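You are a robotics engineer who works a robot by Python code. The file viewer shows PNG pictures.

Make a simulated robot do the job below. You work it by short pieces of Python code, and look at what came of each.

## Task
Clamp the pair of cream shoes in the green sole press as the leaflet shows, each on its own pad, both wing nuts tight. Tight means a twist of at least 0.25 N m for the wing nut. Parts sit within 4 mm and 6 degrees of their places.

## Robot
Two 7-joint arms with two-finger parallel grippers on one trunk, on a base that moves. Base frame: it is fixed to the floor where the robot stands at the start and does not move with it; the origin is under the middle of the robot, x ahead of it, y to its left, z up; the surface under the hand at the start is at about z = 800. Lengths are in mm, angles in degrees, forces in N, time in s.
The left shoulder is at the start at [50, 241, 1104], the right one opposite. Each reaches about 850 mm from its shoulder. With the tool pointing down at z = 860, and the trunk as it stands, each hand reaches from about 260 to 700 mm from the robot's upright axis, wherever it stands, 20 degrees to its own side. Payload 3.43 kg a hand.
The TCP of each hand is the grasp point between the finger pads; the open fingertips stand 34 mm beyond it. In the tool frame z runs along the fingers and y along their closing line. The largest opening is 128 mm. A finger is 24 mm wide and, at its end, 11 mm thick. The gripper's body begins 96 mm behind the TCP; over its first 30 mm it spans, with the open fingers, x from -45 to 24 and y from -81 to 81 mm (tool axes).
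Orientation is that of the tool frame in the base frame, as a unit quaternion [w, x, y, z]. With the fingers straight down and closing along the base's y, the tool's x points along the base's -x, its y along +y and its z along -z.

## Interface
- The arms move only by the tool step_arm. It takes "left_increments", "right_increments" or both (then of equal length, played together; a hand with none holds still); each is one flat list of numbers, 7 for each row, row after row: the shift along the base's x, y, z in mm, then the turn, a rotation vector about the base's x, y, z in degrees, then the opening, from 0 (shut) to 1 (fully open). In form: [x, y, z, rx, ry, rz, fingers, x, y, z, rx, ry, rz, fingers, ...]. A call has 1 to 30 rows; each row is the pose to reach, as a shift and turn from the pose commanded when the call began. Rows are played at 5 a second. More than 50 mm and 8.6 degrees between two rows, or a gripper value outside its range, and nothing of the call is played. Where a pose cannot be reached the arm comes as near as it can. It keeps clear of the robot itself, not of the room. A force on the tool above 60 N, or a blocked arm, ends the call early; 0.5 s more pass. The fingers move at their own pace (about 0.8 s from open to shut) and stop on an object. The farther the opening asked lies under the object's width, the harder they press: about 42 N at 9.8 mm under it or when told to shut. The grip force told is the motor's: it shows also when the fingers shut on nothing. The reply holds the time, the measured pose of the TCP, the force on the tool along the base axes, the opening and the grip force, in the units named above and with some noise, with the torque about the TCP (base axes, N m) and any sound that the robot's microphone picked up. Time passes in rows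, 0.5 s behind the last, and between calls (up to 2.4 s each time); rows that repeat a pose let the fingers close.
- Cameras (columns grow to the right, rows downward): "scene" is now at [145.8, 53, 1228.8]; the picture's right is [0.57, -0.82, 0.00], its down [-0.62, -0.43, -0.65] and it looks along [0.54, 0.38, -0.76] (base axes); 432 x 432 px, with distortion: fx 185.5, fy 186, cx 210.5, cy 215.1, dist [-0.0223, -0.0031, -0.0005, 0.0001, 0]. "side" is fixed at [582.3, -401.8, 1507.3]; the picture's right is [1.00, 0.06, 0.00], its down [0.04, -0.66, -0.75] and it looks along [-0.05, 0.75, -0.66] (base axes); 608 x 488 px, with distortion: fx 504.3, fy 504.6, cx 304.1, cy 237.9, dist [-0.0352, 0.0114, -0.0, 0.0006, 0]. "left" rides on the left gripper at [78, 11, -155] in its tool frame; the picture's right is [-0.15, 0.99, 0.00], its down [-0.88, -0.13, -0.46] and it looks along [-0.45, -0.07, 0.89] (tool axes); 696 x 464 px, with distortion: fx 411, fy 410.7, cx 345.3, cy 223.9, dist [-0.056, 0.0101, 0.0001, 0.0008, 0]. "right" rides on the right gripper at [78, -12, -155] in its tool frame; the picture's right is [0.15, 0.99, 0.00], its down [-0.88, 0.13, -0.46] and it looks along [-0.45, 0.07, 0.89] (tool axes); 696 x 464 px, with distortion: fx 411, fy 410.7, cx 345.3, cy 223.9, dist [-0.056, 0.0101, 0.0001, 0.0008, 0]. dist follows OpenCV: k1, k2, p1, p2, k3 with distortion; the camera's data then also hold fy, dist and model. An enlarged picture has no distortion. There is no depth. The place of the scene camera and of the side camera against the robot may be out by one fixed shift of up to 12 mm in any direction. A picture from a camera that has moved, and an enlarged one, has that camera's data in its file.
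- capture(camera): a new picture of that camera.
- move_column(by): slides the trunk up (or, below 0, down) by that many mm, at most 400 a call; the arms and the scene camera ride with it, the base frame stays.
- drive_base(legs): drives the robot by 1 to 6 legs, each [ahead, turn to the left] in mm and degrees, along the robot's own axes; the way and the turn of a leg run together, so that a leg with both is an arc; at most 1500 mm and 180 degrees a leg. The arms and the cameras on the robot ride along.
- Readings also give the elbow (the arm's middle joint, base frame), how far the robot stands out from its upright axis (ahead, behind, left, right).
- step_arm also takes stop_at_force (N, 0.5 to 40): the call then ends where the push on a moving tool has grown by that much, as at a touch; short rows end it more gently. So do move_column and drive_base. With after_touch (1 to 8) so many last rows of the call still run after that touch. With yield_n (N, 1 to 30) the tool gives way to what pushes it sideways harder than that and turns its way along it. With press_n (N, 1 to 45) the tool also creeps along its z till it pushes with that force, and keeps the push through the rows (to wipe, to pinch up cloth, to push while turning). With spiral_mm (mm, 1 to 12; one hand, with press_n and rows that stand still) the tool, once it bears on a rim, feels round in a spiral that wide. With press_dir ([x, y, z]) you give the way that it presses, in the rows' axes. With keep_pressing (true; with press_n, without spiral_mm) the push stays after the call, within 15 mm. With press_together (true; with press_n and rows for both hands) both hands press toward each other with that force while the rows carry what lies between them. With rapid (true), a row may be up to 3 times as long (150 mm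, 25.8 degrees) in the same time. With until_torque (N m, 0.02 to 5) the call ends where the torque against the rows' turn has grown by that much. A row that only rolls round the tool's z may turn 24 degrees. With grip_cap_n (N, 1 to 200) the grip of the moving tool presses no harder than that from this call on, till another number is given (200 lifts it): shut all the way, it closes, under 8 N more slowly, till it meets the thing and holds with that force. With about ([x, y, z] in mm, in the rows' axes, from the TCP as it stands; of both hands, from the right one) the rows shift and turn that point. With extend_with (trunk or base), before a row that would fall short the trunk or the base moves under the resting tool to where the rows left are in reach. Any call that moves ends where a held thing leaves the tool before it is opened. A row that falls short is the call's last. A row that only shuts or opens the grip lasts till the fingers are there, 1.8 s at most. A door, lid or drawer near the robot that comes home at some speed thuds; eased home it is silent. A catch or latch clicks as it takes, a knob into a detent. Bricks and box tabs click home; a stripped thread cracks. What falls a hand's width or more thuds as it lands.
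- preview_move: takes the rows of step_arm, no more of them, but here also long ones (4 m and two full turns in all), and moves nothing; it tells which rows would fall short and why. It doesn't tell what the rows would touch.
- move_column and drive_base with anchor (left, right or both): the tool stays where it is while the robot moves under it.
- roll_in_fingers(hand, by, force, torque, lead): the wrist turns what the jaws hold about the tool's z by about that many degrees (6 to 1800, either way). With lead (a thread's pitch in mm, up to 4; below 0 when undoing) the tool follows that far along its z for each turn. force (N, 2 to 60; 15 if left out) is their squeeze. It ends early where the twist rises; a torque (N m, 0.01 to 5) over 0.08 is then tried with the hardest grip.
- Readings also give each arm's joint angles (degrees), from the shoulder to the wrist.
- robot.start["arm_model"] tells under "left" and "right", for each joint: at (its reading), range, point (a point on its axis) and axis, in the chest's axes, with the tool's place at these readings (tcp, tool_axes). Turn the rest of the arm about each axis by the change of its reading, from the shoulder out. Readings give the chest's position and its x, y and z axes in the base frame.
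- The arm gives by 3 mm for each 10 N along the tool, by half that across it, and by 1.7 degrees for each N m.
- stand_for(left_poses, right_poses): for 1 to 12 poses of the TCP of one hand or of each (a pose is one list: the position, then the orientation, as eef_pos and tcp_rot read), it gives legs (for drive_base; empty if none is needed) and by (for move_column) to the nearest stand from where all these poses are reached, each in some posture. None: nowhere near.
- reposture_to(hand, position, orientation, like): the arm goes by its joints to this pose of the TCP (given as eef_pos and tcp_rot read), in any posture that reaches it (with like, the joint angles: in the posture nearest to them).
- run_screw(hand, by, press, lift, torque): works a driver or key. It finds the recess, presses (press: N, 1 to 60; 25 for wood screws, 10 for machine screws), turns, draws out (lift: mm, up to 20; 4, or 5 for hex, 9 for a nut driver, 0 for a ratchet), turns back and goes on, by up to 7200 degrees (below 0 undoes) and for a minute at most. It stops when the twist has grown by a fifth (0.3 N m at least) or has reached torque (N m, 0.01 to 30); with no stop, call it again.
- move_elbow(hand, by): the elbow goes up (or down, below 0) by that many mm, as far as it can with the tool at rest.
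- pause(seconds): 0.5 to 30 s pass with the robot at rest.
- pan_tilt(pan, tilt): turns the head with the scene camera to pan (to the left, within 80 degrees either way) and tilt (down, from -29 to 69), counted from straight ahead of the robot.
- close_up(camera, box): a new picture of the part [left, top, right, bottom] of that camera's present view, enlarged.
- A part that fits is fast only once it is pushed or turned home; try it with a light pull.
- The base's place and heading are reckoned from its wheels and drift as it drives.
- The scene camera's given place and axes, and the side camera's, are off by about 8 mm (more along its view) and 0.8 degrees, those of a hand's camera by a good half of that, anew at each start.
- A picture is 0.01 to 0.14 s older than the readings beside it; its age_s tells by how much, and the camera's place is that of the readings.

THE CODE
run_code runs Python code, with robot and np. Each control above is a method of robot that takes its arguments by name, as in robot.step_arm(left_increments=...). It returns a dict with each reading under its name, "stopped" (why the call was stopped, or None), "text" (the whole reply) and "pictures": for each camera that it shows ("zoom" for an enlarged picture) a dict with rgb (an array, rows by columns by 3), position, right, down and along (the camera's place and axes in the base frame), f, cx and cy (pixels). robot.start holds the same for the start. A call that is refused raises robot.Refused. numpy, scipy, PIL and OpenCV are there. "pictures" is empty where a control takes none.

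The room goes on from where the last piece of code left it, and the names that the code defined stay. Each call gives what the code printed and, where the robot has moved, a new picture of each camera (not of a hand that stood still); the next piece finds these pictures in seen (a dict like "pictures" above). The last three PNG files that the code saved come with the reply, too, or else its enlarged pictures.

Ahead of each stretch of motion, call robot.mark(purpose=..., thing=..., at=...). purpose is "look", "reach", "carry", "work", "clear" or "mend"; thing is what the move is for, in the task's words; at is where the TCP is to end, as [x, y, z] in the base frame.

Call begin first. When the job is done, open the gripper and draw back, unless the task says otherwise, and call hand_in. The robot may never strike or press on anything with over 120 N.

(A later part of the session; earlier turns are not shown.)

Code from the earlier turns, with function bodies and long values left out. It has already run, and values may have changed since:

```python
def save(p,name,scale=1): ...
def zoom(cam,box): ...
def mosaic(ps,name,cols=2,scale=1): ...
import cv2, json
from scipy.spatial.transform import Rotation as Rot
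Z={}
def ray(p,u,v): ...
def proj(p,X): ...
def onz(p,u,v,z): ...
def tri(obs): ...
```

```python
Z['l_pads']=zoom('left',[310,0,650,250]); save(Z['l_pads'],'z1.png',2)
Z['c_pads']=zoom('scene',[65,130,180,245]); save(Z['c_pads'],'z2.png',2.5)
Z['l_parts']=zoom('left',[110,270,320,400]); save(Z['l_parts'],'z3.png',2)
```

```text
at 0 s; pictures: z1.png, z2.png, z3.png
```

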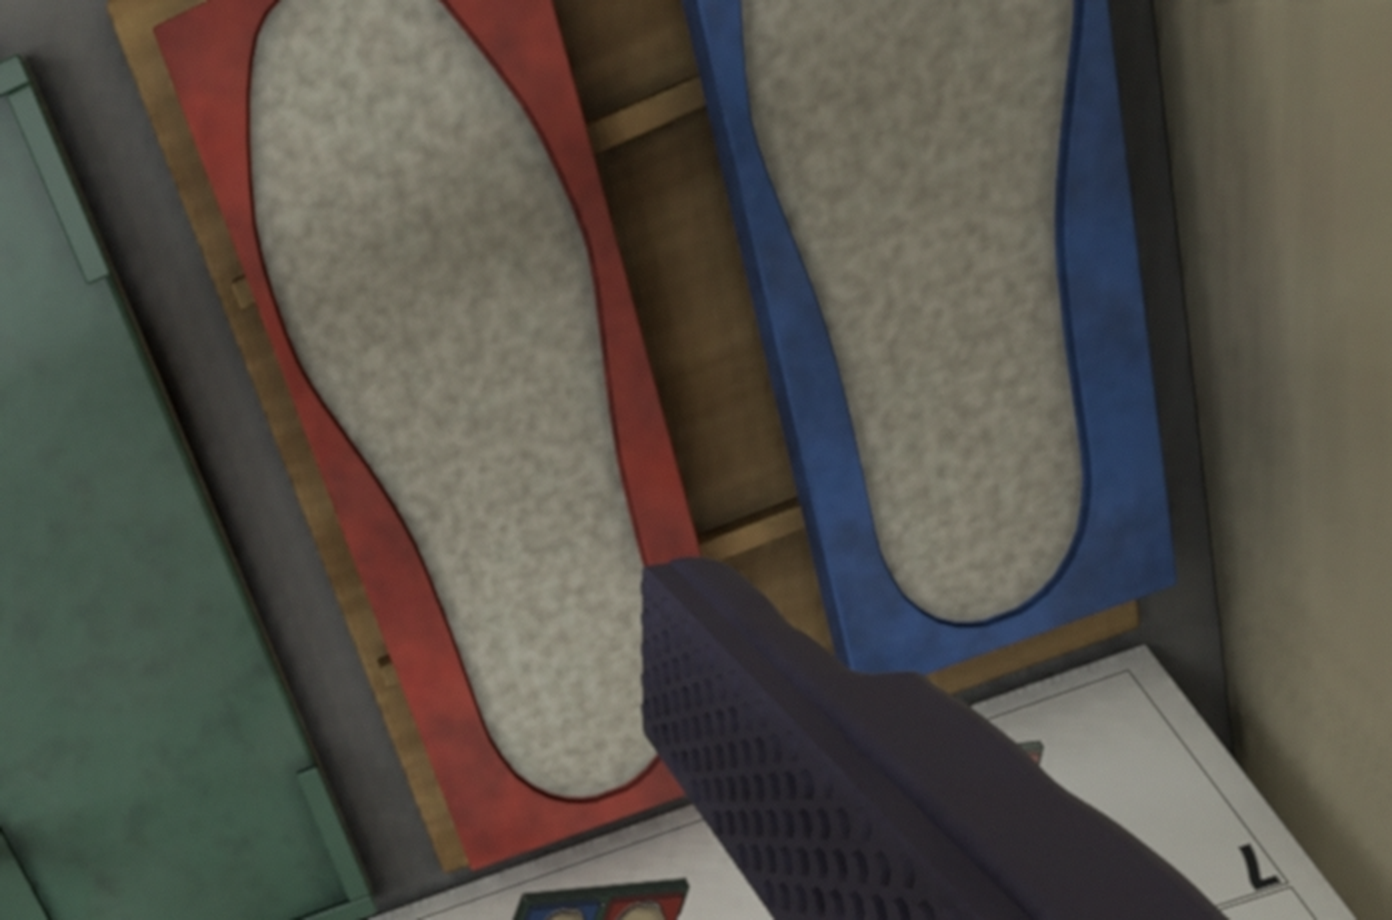

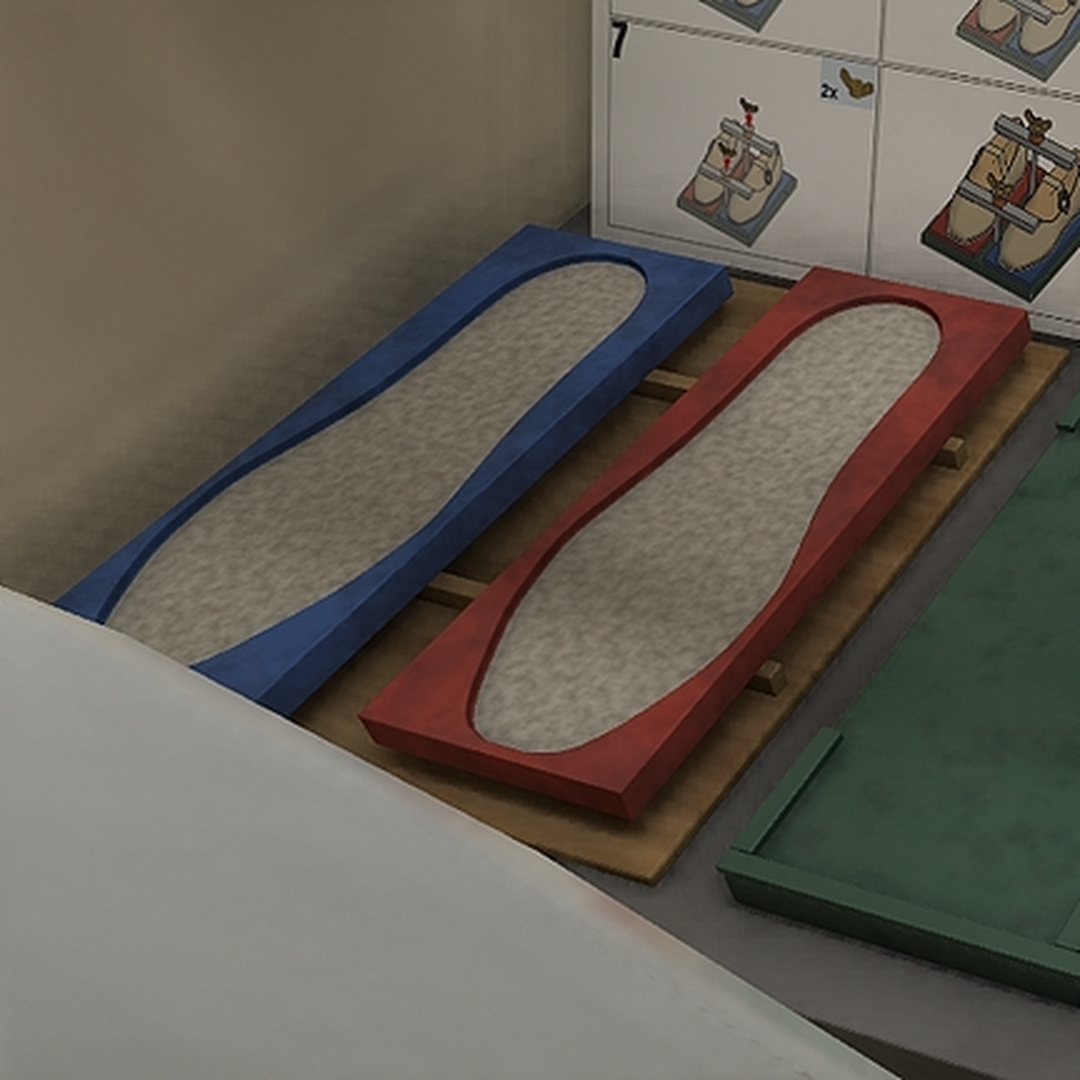

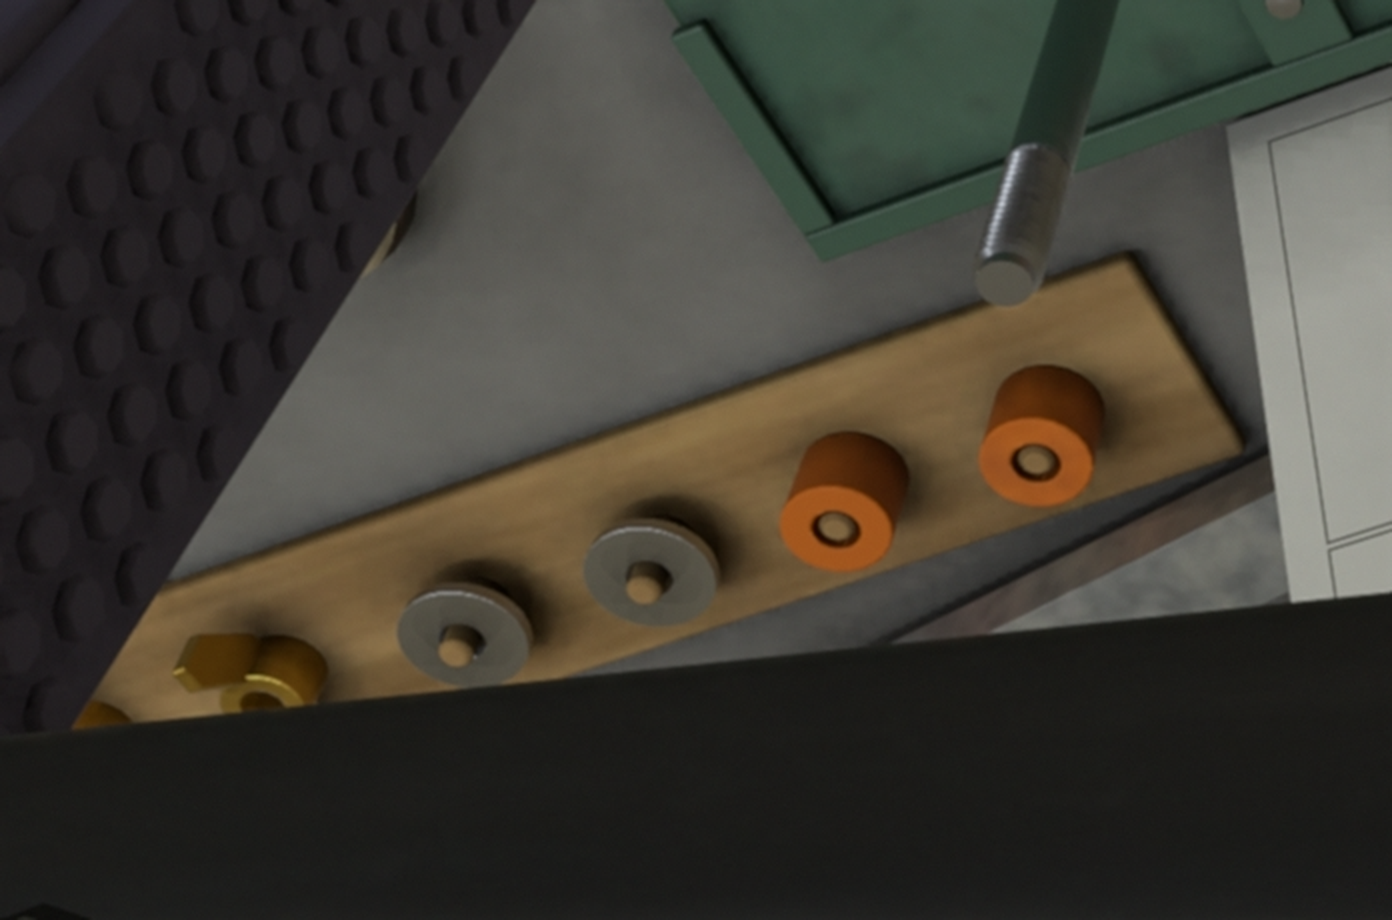

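```python
Z['l_f1']=zoom('left',[130,160,246,260]);Z['l_f2']=zoom('left',[440,130,556,230])
Z['r_f1']=zoom('right',[150,120,266,220]);Z['r_f2']=zoom('right',[440,160,556,260])
mosaic([Z['l_f1'],Z['l_f2'],Z['r_f1'],Z['r_f2']],'z1.png')
Z['s_fl']=zoom('side',[165,40,266,135]);Z['s_fr1']=zoom('side',[120,190,221,270]);Z['s_fr2']=zoom('side',[80,270,181,350])
mosaic([Z['s_fl'],Z['s_fr1'],Z['s_fr2']],'z2.png')
Z['c_fl']=zoom('scene',[85,55,165,135]);Z['c_fr1']=zoom('scene',[265,130,337,202]);Z['c_fr2']=zoom('scene',[360,165,432,237])
mosaic([Z['c_fl'],Z['c_fr1'],Z['c_fr2']],'z3.png',cols=3)
for k in ['l_f1','s_fl','c_fl']: print(Z[k]['rgb'].shape)
```

```text
(460, 696, 3)
(486, 608, 3)
(432, 432, 3)
at 0 s; pictures: z1.png, z2.png, z3.png
```

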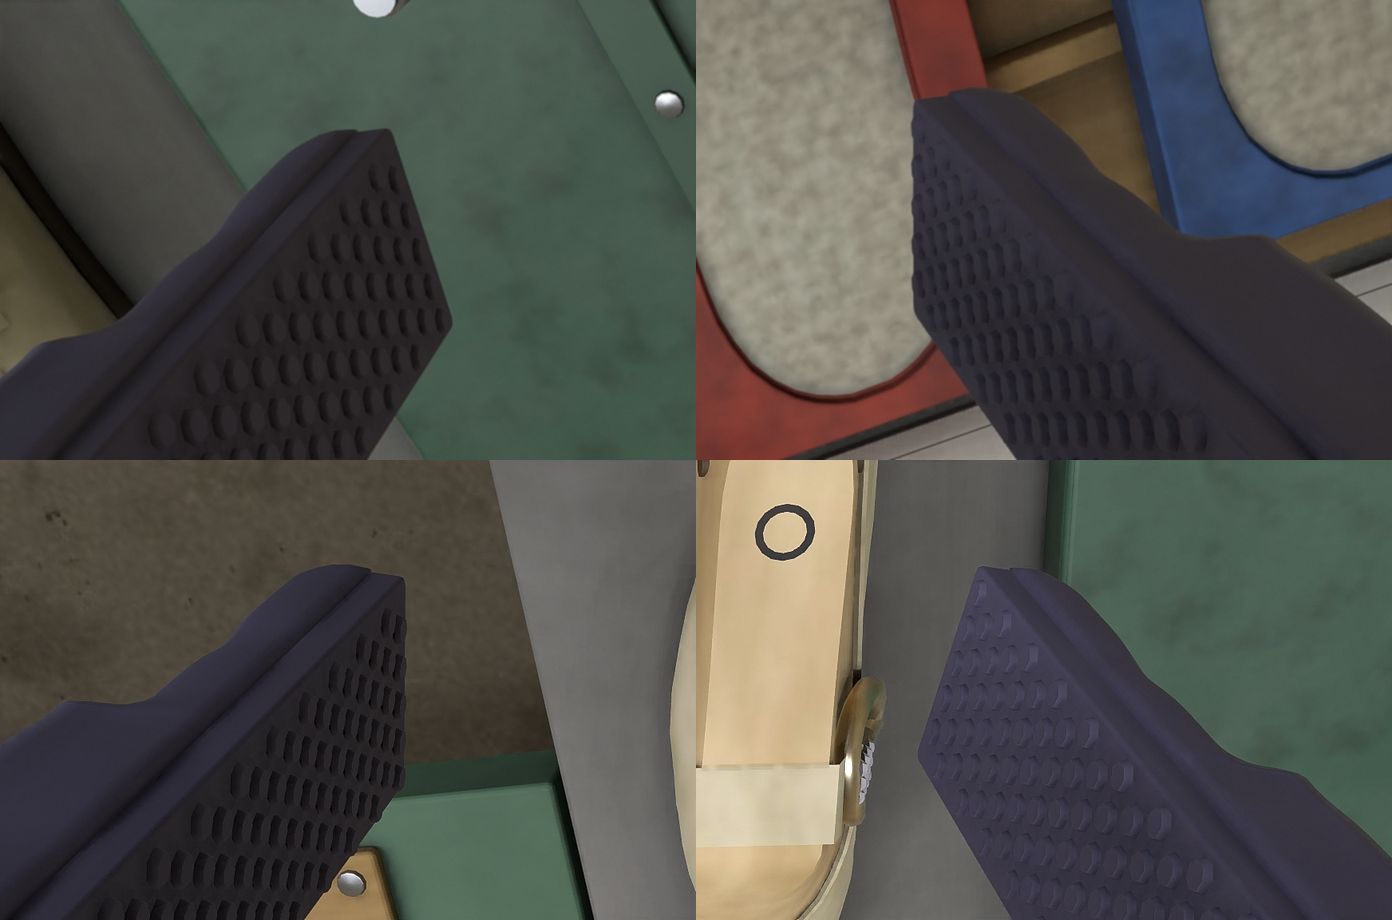

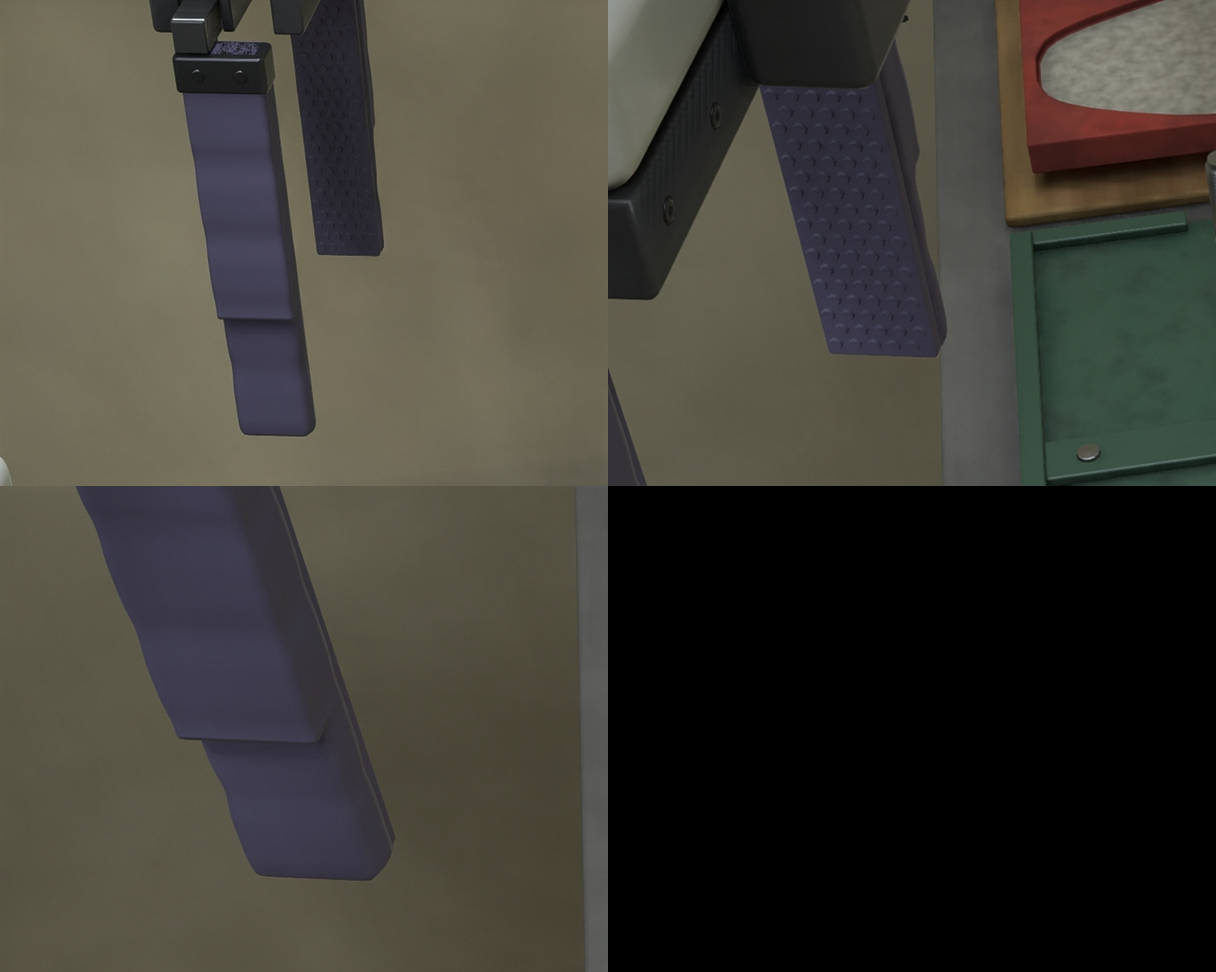

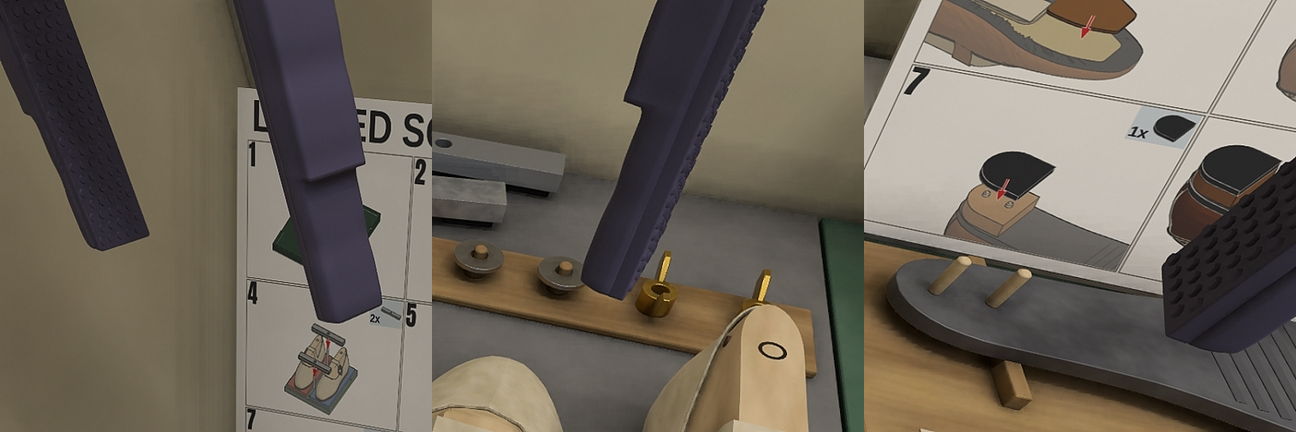

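```python
from scipy.optimize import least_squares
def Rq(q): return Rot.from_quat([q[1],q[2],q[3],q[0]])
CAM={'s':'side','c':'scene','l':'left','r':'right'}
COR={c:np.zeros(6) for c in CAM.values()}
def cor(p,cam,C=None):
    c=(C or COR)[cam]
    R=np.c_[p['right'],p['down'],p['along']]
    U,_,Vt=np.linalg.svd(R);R=U@Vt
    q=dict(p);q['position']=np.array(p['position'])+R@c[:3]
    R2=R@Rot.from_rotvec(np.radians(c[3:])).as_matrix()
    q['right'],q['down'],q['along']=R2.T
    return q
def CZ(k): return cor(Z[k],CAM[k[0]])
OBS=[] # (pic key, name, u, v, weight)
def add(k,s,d,w=1):
    for n,(u,v) in d.items(): OBS.append((k,n,(u+.5)/s-.5,(v+.5)/s-.5,w))
add('s_press',2,dict(rv1=(249,664),rv2=(576,619),rv3=(891,573),st1=(362,413),st2=(744,271),NL=(184,476),NR=(204,912),FL=(877,388),FR=(1025,785),
   bNL=(156,113),bFL=(712,53),bNR=(163,225),bFR=(750,159),rNL=(191,268),rFL=(791,198),rNR=(199,401),rFR=(837,321),sp1=(1177,714)))
add('l_press',2,dict(rv1=(564,246),rv2=(728,545),rv3=(860,787),st1=(542,477),NL=(835,43),NR=(263,320),FL=(1123,737),FR=(655,901),c1=(39,593),rNR=(946,19),rFR=(1202,702)))
add('r_press',2,dict(rv1=(1090,148),rv2=(1026,468),st1=(1291,419),st2=(1270,882),NR=(747,122),FR=(703,780),c1=(547,359),c2=(217,802),
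   s1a=(487,512),s1b=(483,563),s1c=(582,510),s1d=(579,561),s2a=(156,645),s2b=(162,692),s2c=(243,640),s2d=(246,685),v1=(492,633),v2=(177,466)))
add('c_press',2.5,dict(rv1=(428,834),rv2=(580,563),rv3=(699,354),st1=(464,431),st2=(638,48),NL=(53,790),NR=(786,1008),FL=(444,271),FR=(1006,388),sp1=(996,276),rFL=(148,202),rFR=(357,245)))
add('s_shoes',2,dict(c1=(229,158),c2=(953,442),s1a=(434,183),s1b=(507,182),s1c=(427,94),s1d=(499,87),s2a=(668,549),s2b=(750,533),s2c=(648,432),s2d=(727,421),v1=(699,203),v2=(449,612)))
add('c_shoes',2.5,dict(c1=(329,541),c2=(860,225),s1a=(441,408),s1b=(458,363),s1c=(318,374),s1d=(334,329),s2a=(934,416),s2b=(931,365),s2c=(799,383),s2d=(798,335),v2=(820,637),sp1=(145,13),sp2=(272,37),w1=(401,66),w2=(535,93),n1=(684,130)))
add('s_parts',2,dict(sp1=(272,354),sp2=(347,520),w1=(428,705),w2=(517,901),h1=(555,416),h2=(879,480),
   a1=(327,197),a2=(428,169),a3=(811,664),a4=(700,701),b1=(680,236),b2=(788,219),b3=(1105,758),b4=(986,780)))
add('s_parts2',2,dict(w2=(425,159),n1=(530,407),n2=(650,671)))
add('c_parts',2.5,dict(sp1=(221,497),sp2=(366,526),w1=(514,558),w2=(669,588),n1=(842,632),h1=(334,435),h2=(447,365),c2=(1044,742),
   a1=(108,434),a2=(116,396),a3=(559,436),a4=(562,478),b1=(229,346),b2=(246,312),b3=(668,385),b4=(665,422)))
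add('l_parts',2,dict(sp1=(1036,461),sp2=(836,527),w1=(644,588),w2=(455,652),st2=(1004,282),FR=(823,260)))
add('l_pads',2,dict(rNR=(155,30),rFR=(472,868),bFL=(1176,583),NL=(17,56)))
add('c_pads',2.5,dict(bFL=(527,224),bFR=(726,267),rFL=(812,266),rFR=(1027,309),rNL=(359,717),rNR=(622,795),NL=(718,867)))
FOBS=[] # fingertip corners: key, hand pose, sx, sy, u, v
S0=robot.start
def hp(r,h): return (np.array(r[h+'_eef_pos'],float),Rq(r[h+'_tcp_rot']),r[h+'_gripper_width'])
L0,R0=hp(S0,'left'),hp(S0,'right')
FOBS+=[('l_f1',L0,1,-1,390,128),('l_f1',L0,-1,-1,453,323),('l_f2',L0,1,1,218,99),('l_f2',L0,-1,1,218,314),
('r_f1',R0,1,-1,404,117),('r_f1',R0,-1,-1,405,325),('r_f2',R0,1,1,286,107),('r_f2',R0,-1,1,222,297),
('s_fl',L0,1,1,317,254),('s_fl',L0,-1,1,380,256),('s_fr1',R0,1,1,222,353),('s_fr1',R0,-1,1,329,357),
('c_fl',L0,1,1,103,250),('c_fl',L0,-1,1,149,237),('c_fr1',R0,1,1,189,300),('c_fr2',R0,1,-1,302,338),('c_fr2',R0,-1,-1,298,260)]
P={}
def perp(p,u,v,X):
    o,d=ray(p,u,v);e=X-o;e=e-d*(e@d)
    a=np.cross(d,p['down']);a/=np.linalg.norm(a);b=np.cross(d,a)
    return [e@a,e@b]
def BA(verbose=True,extra=None):
    global P,FP
    names=sorted({o[1] for o in OBS if len({q[0] for q in OBS if q[1]==o[1]})>1})
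    cams=list(COR)
    X0=[P[n] if n in P else tri([(CZ(k),u,v) for k,m,u,v,w in OBS if m==n])[0] for n in names]
    x0=np.r_[np.concatenate([COR[c] for c in cams]),[12,0,34],np.ravel(X0)]
    keys={o[0] for o in OBS}|{o[0] for o in FOBS}
    loc=lambda k,u,v:(lambda o,d,R:R.T@d)(*ray(Z[k],u,v),np.c_[Z[k]['right'],Z[k]['down'],Z[k]['along']])
    OO=[(k,names.index(n),loc(k,u,v),w) for k,n,u,v,w in OBS if n in names]
    FF=[(k,h,sx,sy,loc(k,u,v)) for k,h,sx,sy,u,v in FOBS]
    def f(x):
        C={c:x[6*i:6*i+6] for i,c in enumerate(cams)};fp=x[24:27];X=x[27:].reshape(-1,3)
        pc={}
        for k in keys:
            q=cor(Z[k],CAM[k[0]],C);pc[k]=(q['position'],np.c_[q['right'],q['down'],q['along']])
        def e(k,Xw,d):
            o,R=pc[k];Y=R.T@(Xw-o);return (Y[:2]-d[:2]/d[2]*Y[2])*d[2]
        r=[e(k,X[i],d)*w/0.4 for k,i,d,w in OO]
        r+=[e(k,h[0]+h[1].apply([sx*fp[0],sy*(h[2]/2+fp[1]),fp[2]]),d)/0.5 for k,h,sx,sy,d in FF]
        for c in cams:
            s=(7,.6) if c in('side','scene') else (3,.35)
            r.append(np.r_[C[c][:3]/s[0],C[c][3:]/s[1]])
        r.append((fp-[12,0,34])/[.7,.7,.7])
        if extra: r.append(np.array(extra(dict(zip(names,X)))))
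        return np.concatenate(r)
    s=least_squares(f,x0,loss='soft_l1',x_scale='jac')
    for i,c in enumerate(cams): COR[c]=s.x[6*i:6*i+6]
    FP=s.x[24:27]
    P.update(dict(zip(names,s.x[27:].reshape(-1,3))))
    r=f(s.x)
    if verbose:
        print(COR,FP,'rms',np.sqrt(np.mean(r**2)))
        for j,(k,i,d,w) in enumerate(OO):
            if np.hypot(*r[2*j:2*j+2])*.4/w>0.8: print('  res',k,names[i],r[2*j:2*j+2]*.4/w)
        print('fing',(r[2*len(OO):2*len(OO)+2*len(FF)]*.5))
BA()
for n in P: print(n,P[n])
```

```text
{'side': array([-5.39,  6.41,  0.3 ,  0.23,  0.33,  0.08]), 'scene': array([-5.92, 14.97, -3.08,  0.15,  0.25,  0.75]), 'left': array([ 4.15,  0.95,  5.14,  0.24,  0.49, -0.33]), 'right': array([-2.97,  2.08, -1.4 , -0.24,  0.  ,  0.07])} [11.82  1.17 33.94] rms 0.7399990917641834
  res s_press NL [0.01 0.86]
  res l_press NR [-0.85 -0.02]
  res r_press s2a [-1.82  0.06]
  res r_press s2b [-1.24 -0.21]
  res c_press FL [ 2.18 -0.26]
  res s_shoes v1 [-0.29  0.9 ]
fing [ 0.07 -0.15  0.12 -0.01 -0.07  0.16 -0.12 -0.05  0.24  0.01 -0.04 -0.09 -0.11 -0.17  0.04 -0.14  0.17 -0.03 -0.07 -0.14  0.14 -0.15  0.3  -0.08 -0.61  0.47
  0.33 -0.48  0.22  0.21  0.14 -0.36  0.1   0.45]
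FL [570.67 469.64 821.02]
FR [631.27 240.59 819.85]
NL [286.9  395.12 819.2 ]
NR [347.6  165.19 818.69]
a1 [704.18 328.29 822.64]
a2 [727.92 338.39 822.9 ]
a3 [792.79 192.49 823.44]
a4 [769.07 182.07 822.7 ]
b1 [783.08 319.78 822.54]
b2 [807.89 325.35 823.58]
b3 [847.85 171.3  823.31]
b4 [822.89 163.94 823.48]
bFL [480.71 728.03 830.93]
bFR [506.08 630.6  830.96]
c1 [418.03  96.03 892.01]
c2 [613.41  15.92 892.59]
h1 [748.27 260.06 823.49]
h2 [815.15 244.98 823.52]
n1 [740.6   75.69 819.64]
rFL [527.24 600.46 830.5 ]
rFR [552.36 503.43 831.08]
rNL [260.5  528.93 829.53]
rNR [285.95 433.59 828.95]
rv1 [337.68 285.8  820.91]
rv2 [458.62 317.77 821.03]
rv3 [579.76 349.68 822.29]
s1a [474.72  89.6  893.16]
s1b [494.24  92.26 892.34]
s1c [468.84 121.23 892.77]
s1d [488.35 125.23 892.31]
s2a [545.07 -17.37 892.12]
s2b [564.51 -12.47 892.73]
s2c [537.83  14.78 892.49]
s2d [557.27  19.19 892.11]
sp1 [687.98 274.89 825.24]
sp2 [701.02 226.19 824.83]
st1 [390.38 299.61 934.05]
st2 [523.97 334.77 976.22]
v1 [544.19 114.29 857.8 ]
v2 [489.85 -16.58 857.3 ]
w1 [713.93 177.69 823.27]
w2 [726.71 129.01 823.2 ]
at 0 s; pictures: none, as the robot has not moved
```

```python
OBS=[o for o in OBS if not (o[0]=='c_press' and o[1]=='FL') and not (o[0]=='r_press' and o[1] in('s2a','s2b'))]
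def lev(X):
    r=[]
    for g in (['rv1','rv2','rv3'],['NL','NR','FL','FR'],['rNL','rNR','rFL','rFR','bFL','bFR'],['h1','h2'],['sp1','sp2'],['c1','c2']):
        z=np.array([X[n][2] for n in g]);r+=list((z-z.mean())/.15)
    d=X['rv3']-X['rv1'];n=np.array([-d[1],d[0],0])/np.linalg.norm(d)
    r+=[(X[k]-X['rv1'])@n/.15 for k in('st1','st2','rv2')]
    return r
BA(extra=lev)
d=P['rv3']-P['rv1'];TH=np.degrees(np.arctan2(d[1],d[0]));print(TH)
U=np.array([np.cos(np.radians(TH)),np.sin(np.radians(TH)),0]);V=np.array([-U[1],U[0],0]);C0=P['rv2']*[1,1,0]
def uv(X): X=np.array(X)-C0;return np.stack([X@U,X@V,X[...,2]],-1)
def W(u,v,z): return C0+u*U+v*V+[0,0,z]
for n in P: print(n,P[n],uv(P[n]))
def pz(k,s,u,v,z): return onz(CZ(k),(u+.5)/s-.5,(v+.5)/s-.5,z)
for nm,k,s,pts in [('back','s_parts',2,[(660,0),(1216,910)]),('back','c_parts',2.5,[(40,308),(700,425),(1080,487)]),('left','l_pads',2,[(1150,0),(1235,760)]),('left','s_press',2,[(115,140),(780,68)]),
  ('front','l_press',2,[(0,360),(730,0)]),('front','r_press',2,[(0,115),(990,0)]),('front','s_press',2,[(115,140),(131,970)]),('right','s_shoes',2,[(800,965),(1216,885)]),('right','c_shoes',2.5,[(932,20),(1055,1075)])]:
    print(nm,k,[uv(pz(k,s,u,v,800)) for u,v in pts])
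print('rc', [uv(pz('s_press',2,u,v,830)) for u,v in [(156,113),(712,53),(163,225),(750,159)]])
```

```text
{'side': array([-3.65,  6.09,  0.16,  0.17,  0.19,  0.25]), 'scene': array([-5.84, 13.85, -3.64, -0.07,  0.2 ,  0.78]), 'left': array([ 4.39,  1.62,  5.26,  0.45,  0.44, -0.38]), 'right': array([-3.01,  2.66, -1.14, -0.06,  0.02,  0.04])} [11.8   1.19 33.96] rms 0.6113097496157023
  res s_press NL [0. 1.]
  res s_press FL [-0.06  0.98]
  res l_press NR [-1.08 -0.02]
  res s_shoes v1 [-0.28  0.79]
fing [ 0.03 -0.15  0.04  0.   -0.07  0.23 -0.11  0.03  0.17 -0.04 -0.14 -0.13 -0.07 -0.1   0.09 -0.05  0.08 -0.12 -0.21 -0.31  0.27  0.04  0.37  0.05 -0.59  0.22
  0.31 -0.8   0.2   0.34 -0.07 -0.22 -0.06  0.58]
14.802418221632225
FL [570.34 469.33 819.06] [147.78 117.99 819.06]
FR [630.35 240.48 818.98] [ 147.33 -118.6   818.98]
NL [285.85 394.98 819.04] [-146.26  118.78  819.04]
NR [346.62 164.81 819.01] [-146.32 -119.27  819.01]
a1 [703.46 328.26 821.03] [240.44 -52.41 821.03]
a2 [727.22 338.38 821.18] [266.   -48.7  821.18]
a3 [792.15 192.37 821.65] [ 291.47 -206.45  821.65]
a4 [768.41 181.94 821.02] [ 265.85 -210.47  821.02]
b1 [782.42 319.76 820.62] [314.61 -80.8  820.62]
b2 [807.27 325.34 821.56] [340.06 -81.76 821.56]
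b3 [847.26 171.17 821.32] [ 339.34 -241.02  821.32]
b4 [822.28 163.81 821.6 ] [ 313.3  -241.76  821.6 ]
bFL [479.87 728.44 829.51] [126.51 391.61 829.51]
bFR [505.29 631.03 829.51] [126.21 290.94 829.51]
c1 [417.39  95.89 891.85] [ -95.5  -203.98  891.85]
c2 [612.84  15.79 891.83] [  73.   -331.36  891.83]
h1 [747.64 260.04 821.69] [ 265.73 -129.65  821.69]
h2 [814.47 244.86 821.67] [ 326.46 -161.4   821.67]
n1 [739.9   75.48 818.21] [ 211.1  -306.11  818.21]
rFL [526.31 600.29 829.48] [138.67 255.85 829.48]
rFR [551.68 503.62 829.54] [138.5  155.91 829.54]
rNL [259.48 528.86 829.5 ] [-137.55  254.96  829.5 ]
rNR [284.99 433.31 829.47] [-137.31  156.07  829.47]
rv1 [336.71 285.55 820.86] [-125.05   -0.    820.86]
rv2 [457.61 317.5  820.82] [  0.     0.   820.82]
rv3 [579.04 349.59 820.89] [125.6   -0.   820.89]
s1a [474.07  89.5  892.79] [ -42.33 -224.64  892.79]
s1b [493.61  92.14 891.92] [ -22.77 -227.08  891.92]
s1c [468.2  121.14 892.4 ] [ -39.93 -192.55  892.4 ]
s1d [487.72 125.13 891.86] [ -20.04 -193.68  891.86]
s2a [544.53 -17.92 891.83] [  -1.66 -346.5   891.83]
s2b [563.83 -13.01 892.2 ] [  18.25 -346.68  892.2 ]
s2c [537.25  14.66 891.94] [  -0.37 -313.14  891.94]
s2d [556.7   19.09 891.48] [  19.56 -313.82  891.48]
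sp1 [687.33 274.84 823.63] [211.2  -99.94 823.63]
sp2 [700.18 226.05 823.57] [ 211.15 -150.39  823.57]
st1 [389.83 299.57 933.82] [-70.11  -0.02 933.82]
st2 [523.62 334.92 975.44] [ 68.27  -0.02 975.44]
v1 [543.47 114.32 857.05] [  31.1  -218.38  857.05]
v2 [489.15 -16.72 856.92] [ -54.9  -331.19  856.92]
w1 [713.21 177.54 821.81] [ 211.37 -200.62  821.81]
w2 [726.02 128.84 821.74] [ 211.3  -250.97  821.74]
back s_parts [array([353.85,  19.38, 800.  ]), array([ 356.03, -266.24,  800.  ])]
back c_parts [array([354.35,   4.11, 800.  ]), array([ 352.77, -258.18,  800.  ]), array([ 355.62, -392.7 ,  800.  ])]
left l_pads [array([-36.79, 418.43, 800.  ]), array([218.68, 419.75, 800.  ])]
left s_press [array([-174.39,  418.25,  800.  ]), array([166.82, 417.9 , 800.  ])]
front l_press [array([-174.3 , -235.16,  800.  ]), array([-173.04,   89.11,  800.  ])]
front r_press [array([-175.2 , -381.97,  800.  ]), array([-175.01,  -31.32,  800.  ])]
front s_press [array([-174.39,  418.25,  800.  ]), array([-174.44, -123.48,  800.  ])]
right s_shoes [array([  17.97, -409.57,  800.  ]), array([ 124.63, -410.91,  800.  ])]
right c_shoes [array([ 348.49, -408.23,  800.  ]), array([-126.89, -407.63,  800.  ])]
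rc [array([-149.97,  389.85,  830.  ]), array([126.13, 390.07, 830.  ]), array([-148.94,  291.33,  830.  ]), array([126.14, 290.53, 830.  ])]
at 0 s; pictures: none, as the robot has not moved
```

```python
Z['s_hand']=zoom('side',[20,20,260,260]);save(Z['s_hand'],'z1.png',2)
Z['s_corner']=zoom('side',[300,0,480,120]);Z['c_corner']=zoom('scene',[90,0,270,180])
mosaic([Z['s_corner'],Z['c_corner']],'z2.png',scale=1.3)
Z['s_lh']=zoom('side',[150,0,290,130]);Z['c_rh']=zoom('scene',[290,0,432,142])
mosaic([Z['s_lh'],Z['c_rh']],'z3.png',scale=1.3)
```

```text
at 0 s; pictures: z1.png, z2.png, z3.png
```

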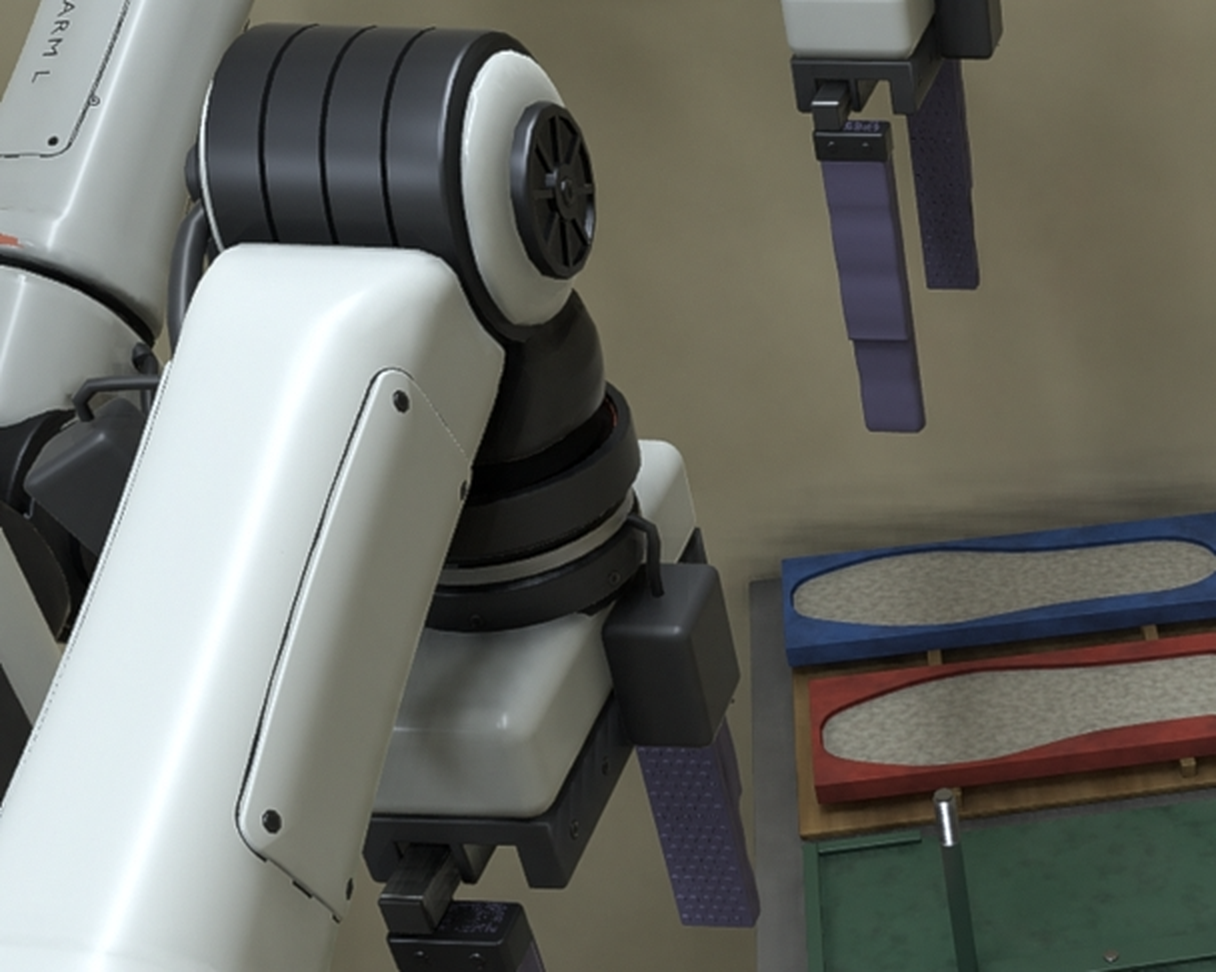

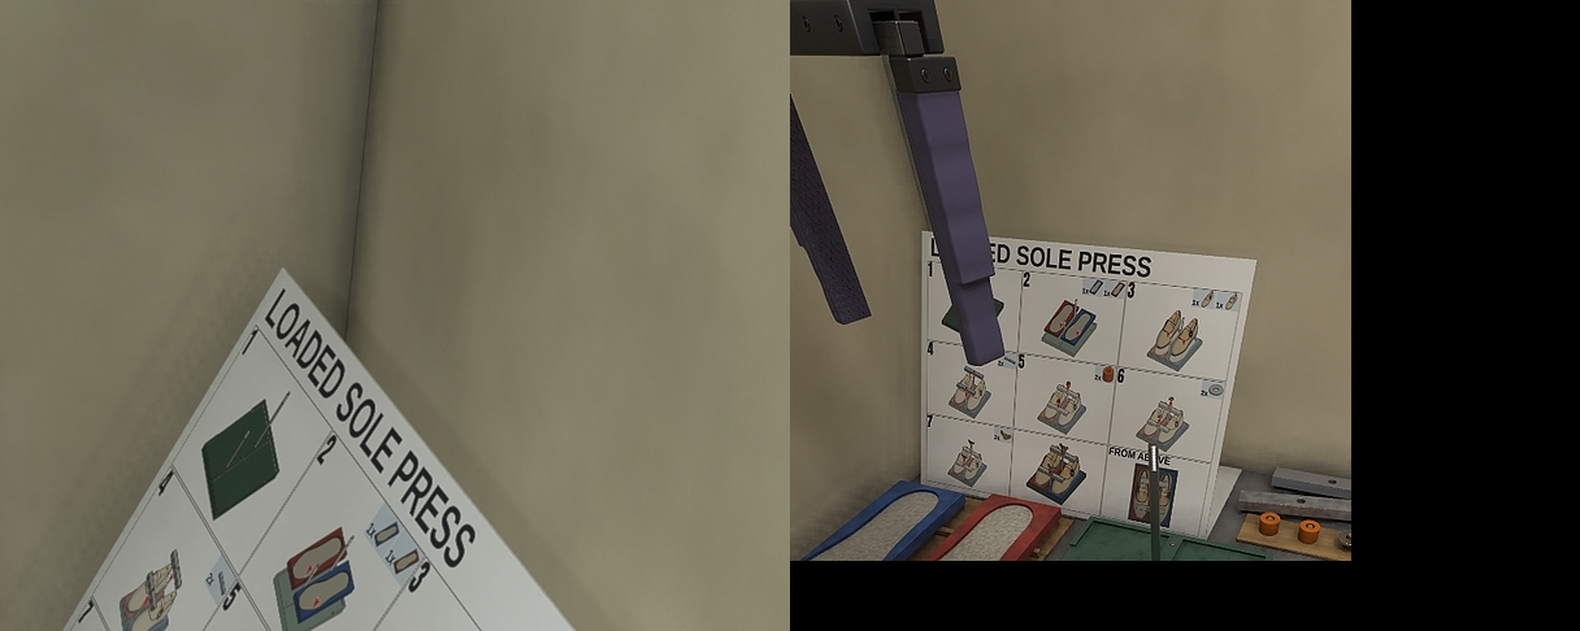

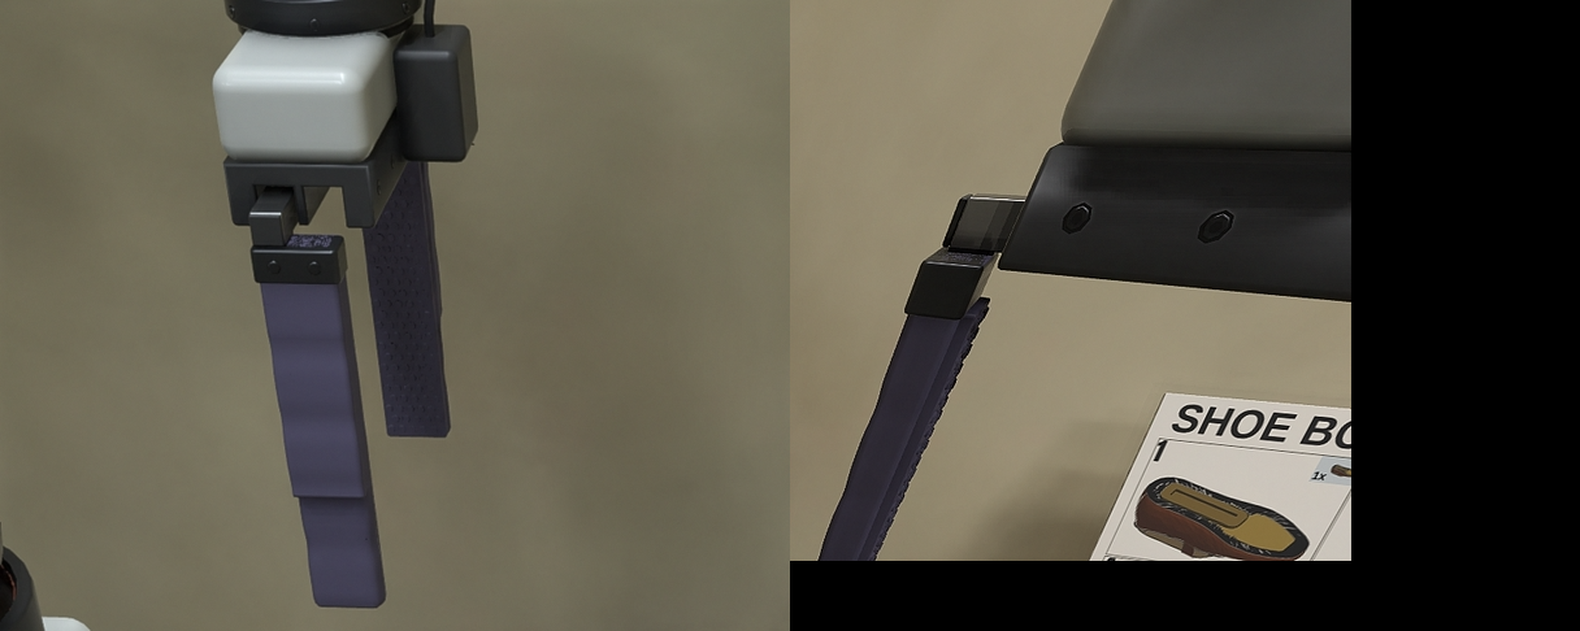

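```python
Z['c_corner2']=zoom('scene',[105,15,165,75]);save(Z['c_corner2'],'z1.png',2)
Z['s_gap']=zoom('side',[420,240,500,330]);save(Z['s_gap'],'z2.png',1.5)
Z['s_base']=zoom('side',[0,330,200,488]);save(Z['s_base'],'z3.png',1.5)
for (a,b) in [(377,0),(347,335)]:
    o,d=ray(CZ('s_corner'),a/1.3,b/1.3)
    for vv in (418,425,435): 
        t=(vv-uv(o)[1])/(d@V);print(vv,uv(o+t*d))
# hand body corners (left hand, side view), on tool planes
def toolpt(k,s,u,v,h,axis,val):
    o,d=ray(CZ(k),u/s,v/s);o=h[1].inv().apply(o-h[0]);d=h[1].inv().apply(d);return o+d*(val-o[axis])/d[axis]
for nm,u,v in [('rail bl',233,225),('rail br',372,227),('rail tl',225,162),('white tl',213,85),('white tr',365,88),('step',293,497),('stepr',363,497)]:
    print(nm,[toolpt('s_lh',1.3,u,v,L0,1,y) for y in (-64,-78)])
```

```text
418 [ 356.24  418.   1189.03]
425 [ 358.83  425.   1187.12]
435 [ 362.52  435.   1184.39]
418 [ 357.99  418.   1014.74]
425 [ 360.58  425.   1011.76]
435 [ 364.29  435.   1007.51]
rail bl [array([ 22.76, -64.  , -96.33]), array([  18.62,  -78.  , -101.53])]
rail br [array([-22.41, -64.  , -96.58]), array([ -25.73,  -78.  , -101.77])]
rail tl [array([  22.19,  -64.  , -116.16]), array([  18.07,  -78.  , -120.99])]
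white tl [array([  22.22,  -64.  , -139.5 ]), array([  18.09,  -78.  , -143.9 ])]
white tr [array([ -25.33,  -64.  , -139.39]), array([ -28.6,  -78. , -143.8])]
step [array([ 16.49, -64.  ,  -2.55]), array([ 12.46, -78.  ,  -9.46])]
stepr [array([ -8.13, -64.  ,  -3.2 ]), array([-11.7 , -78.  , -10.09])]
at 0 s; pictures: z1.png, z2.png, z3.png
```

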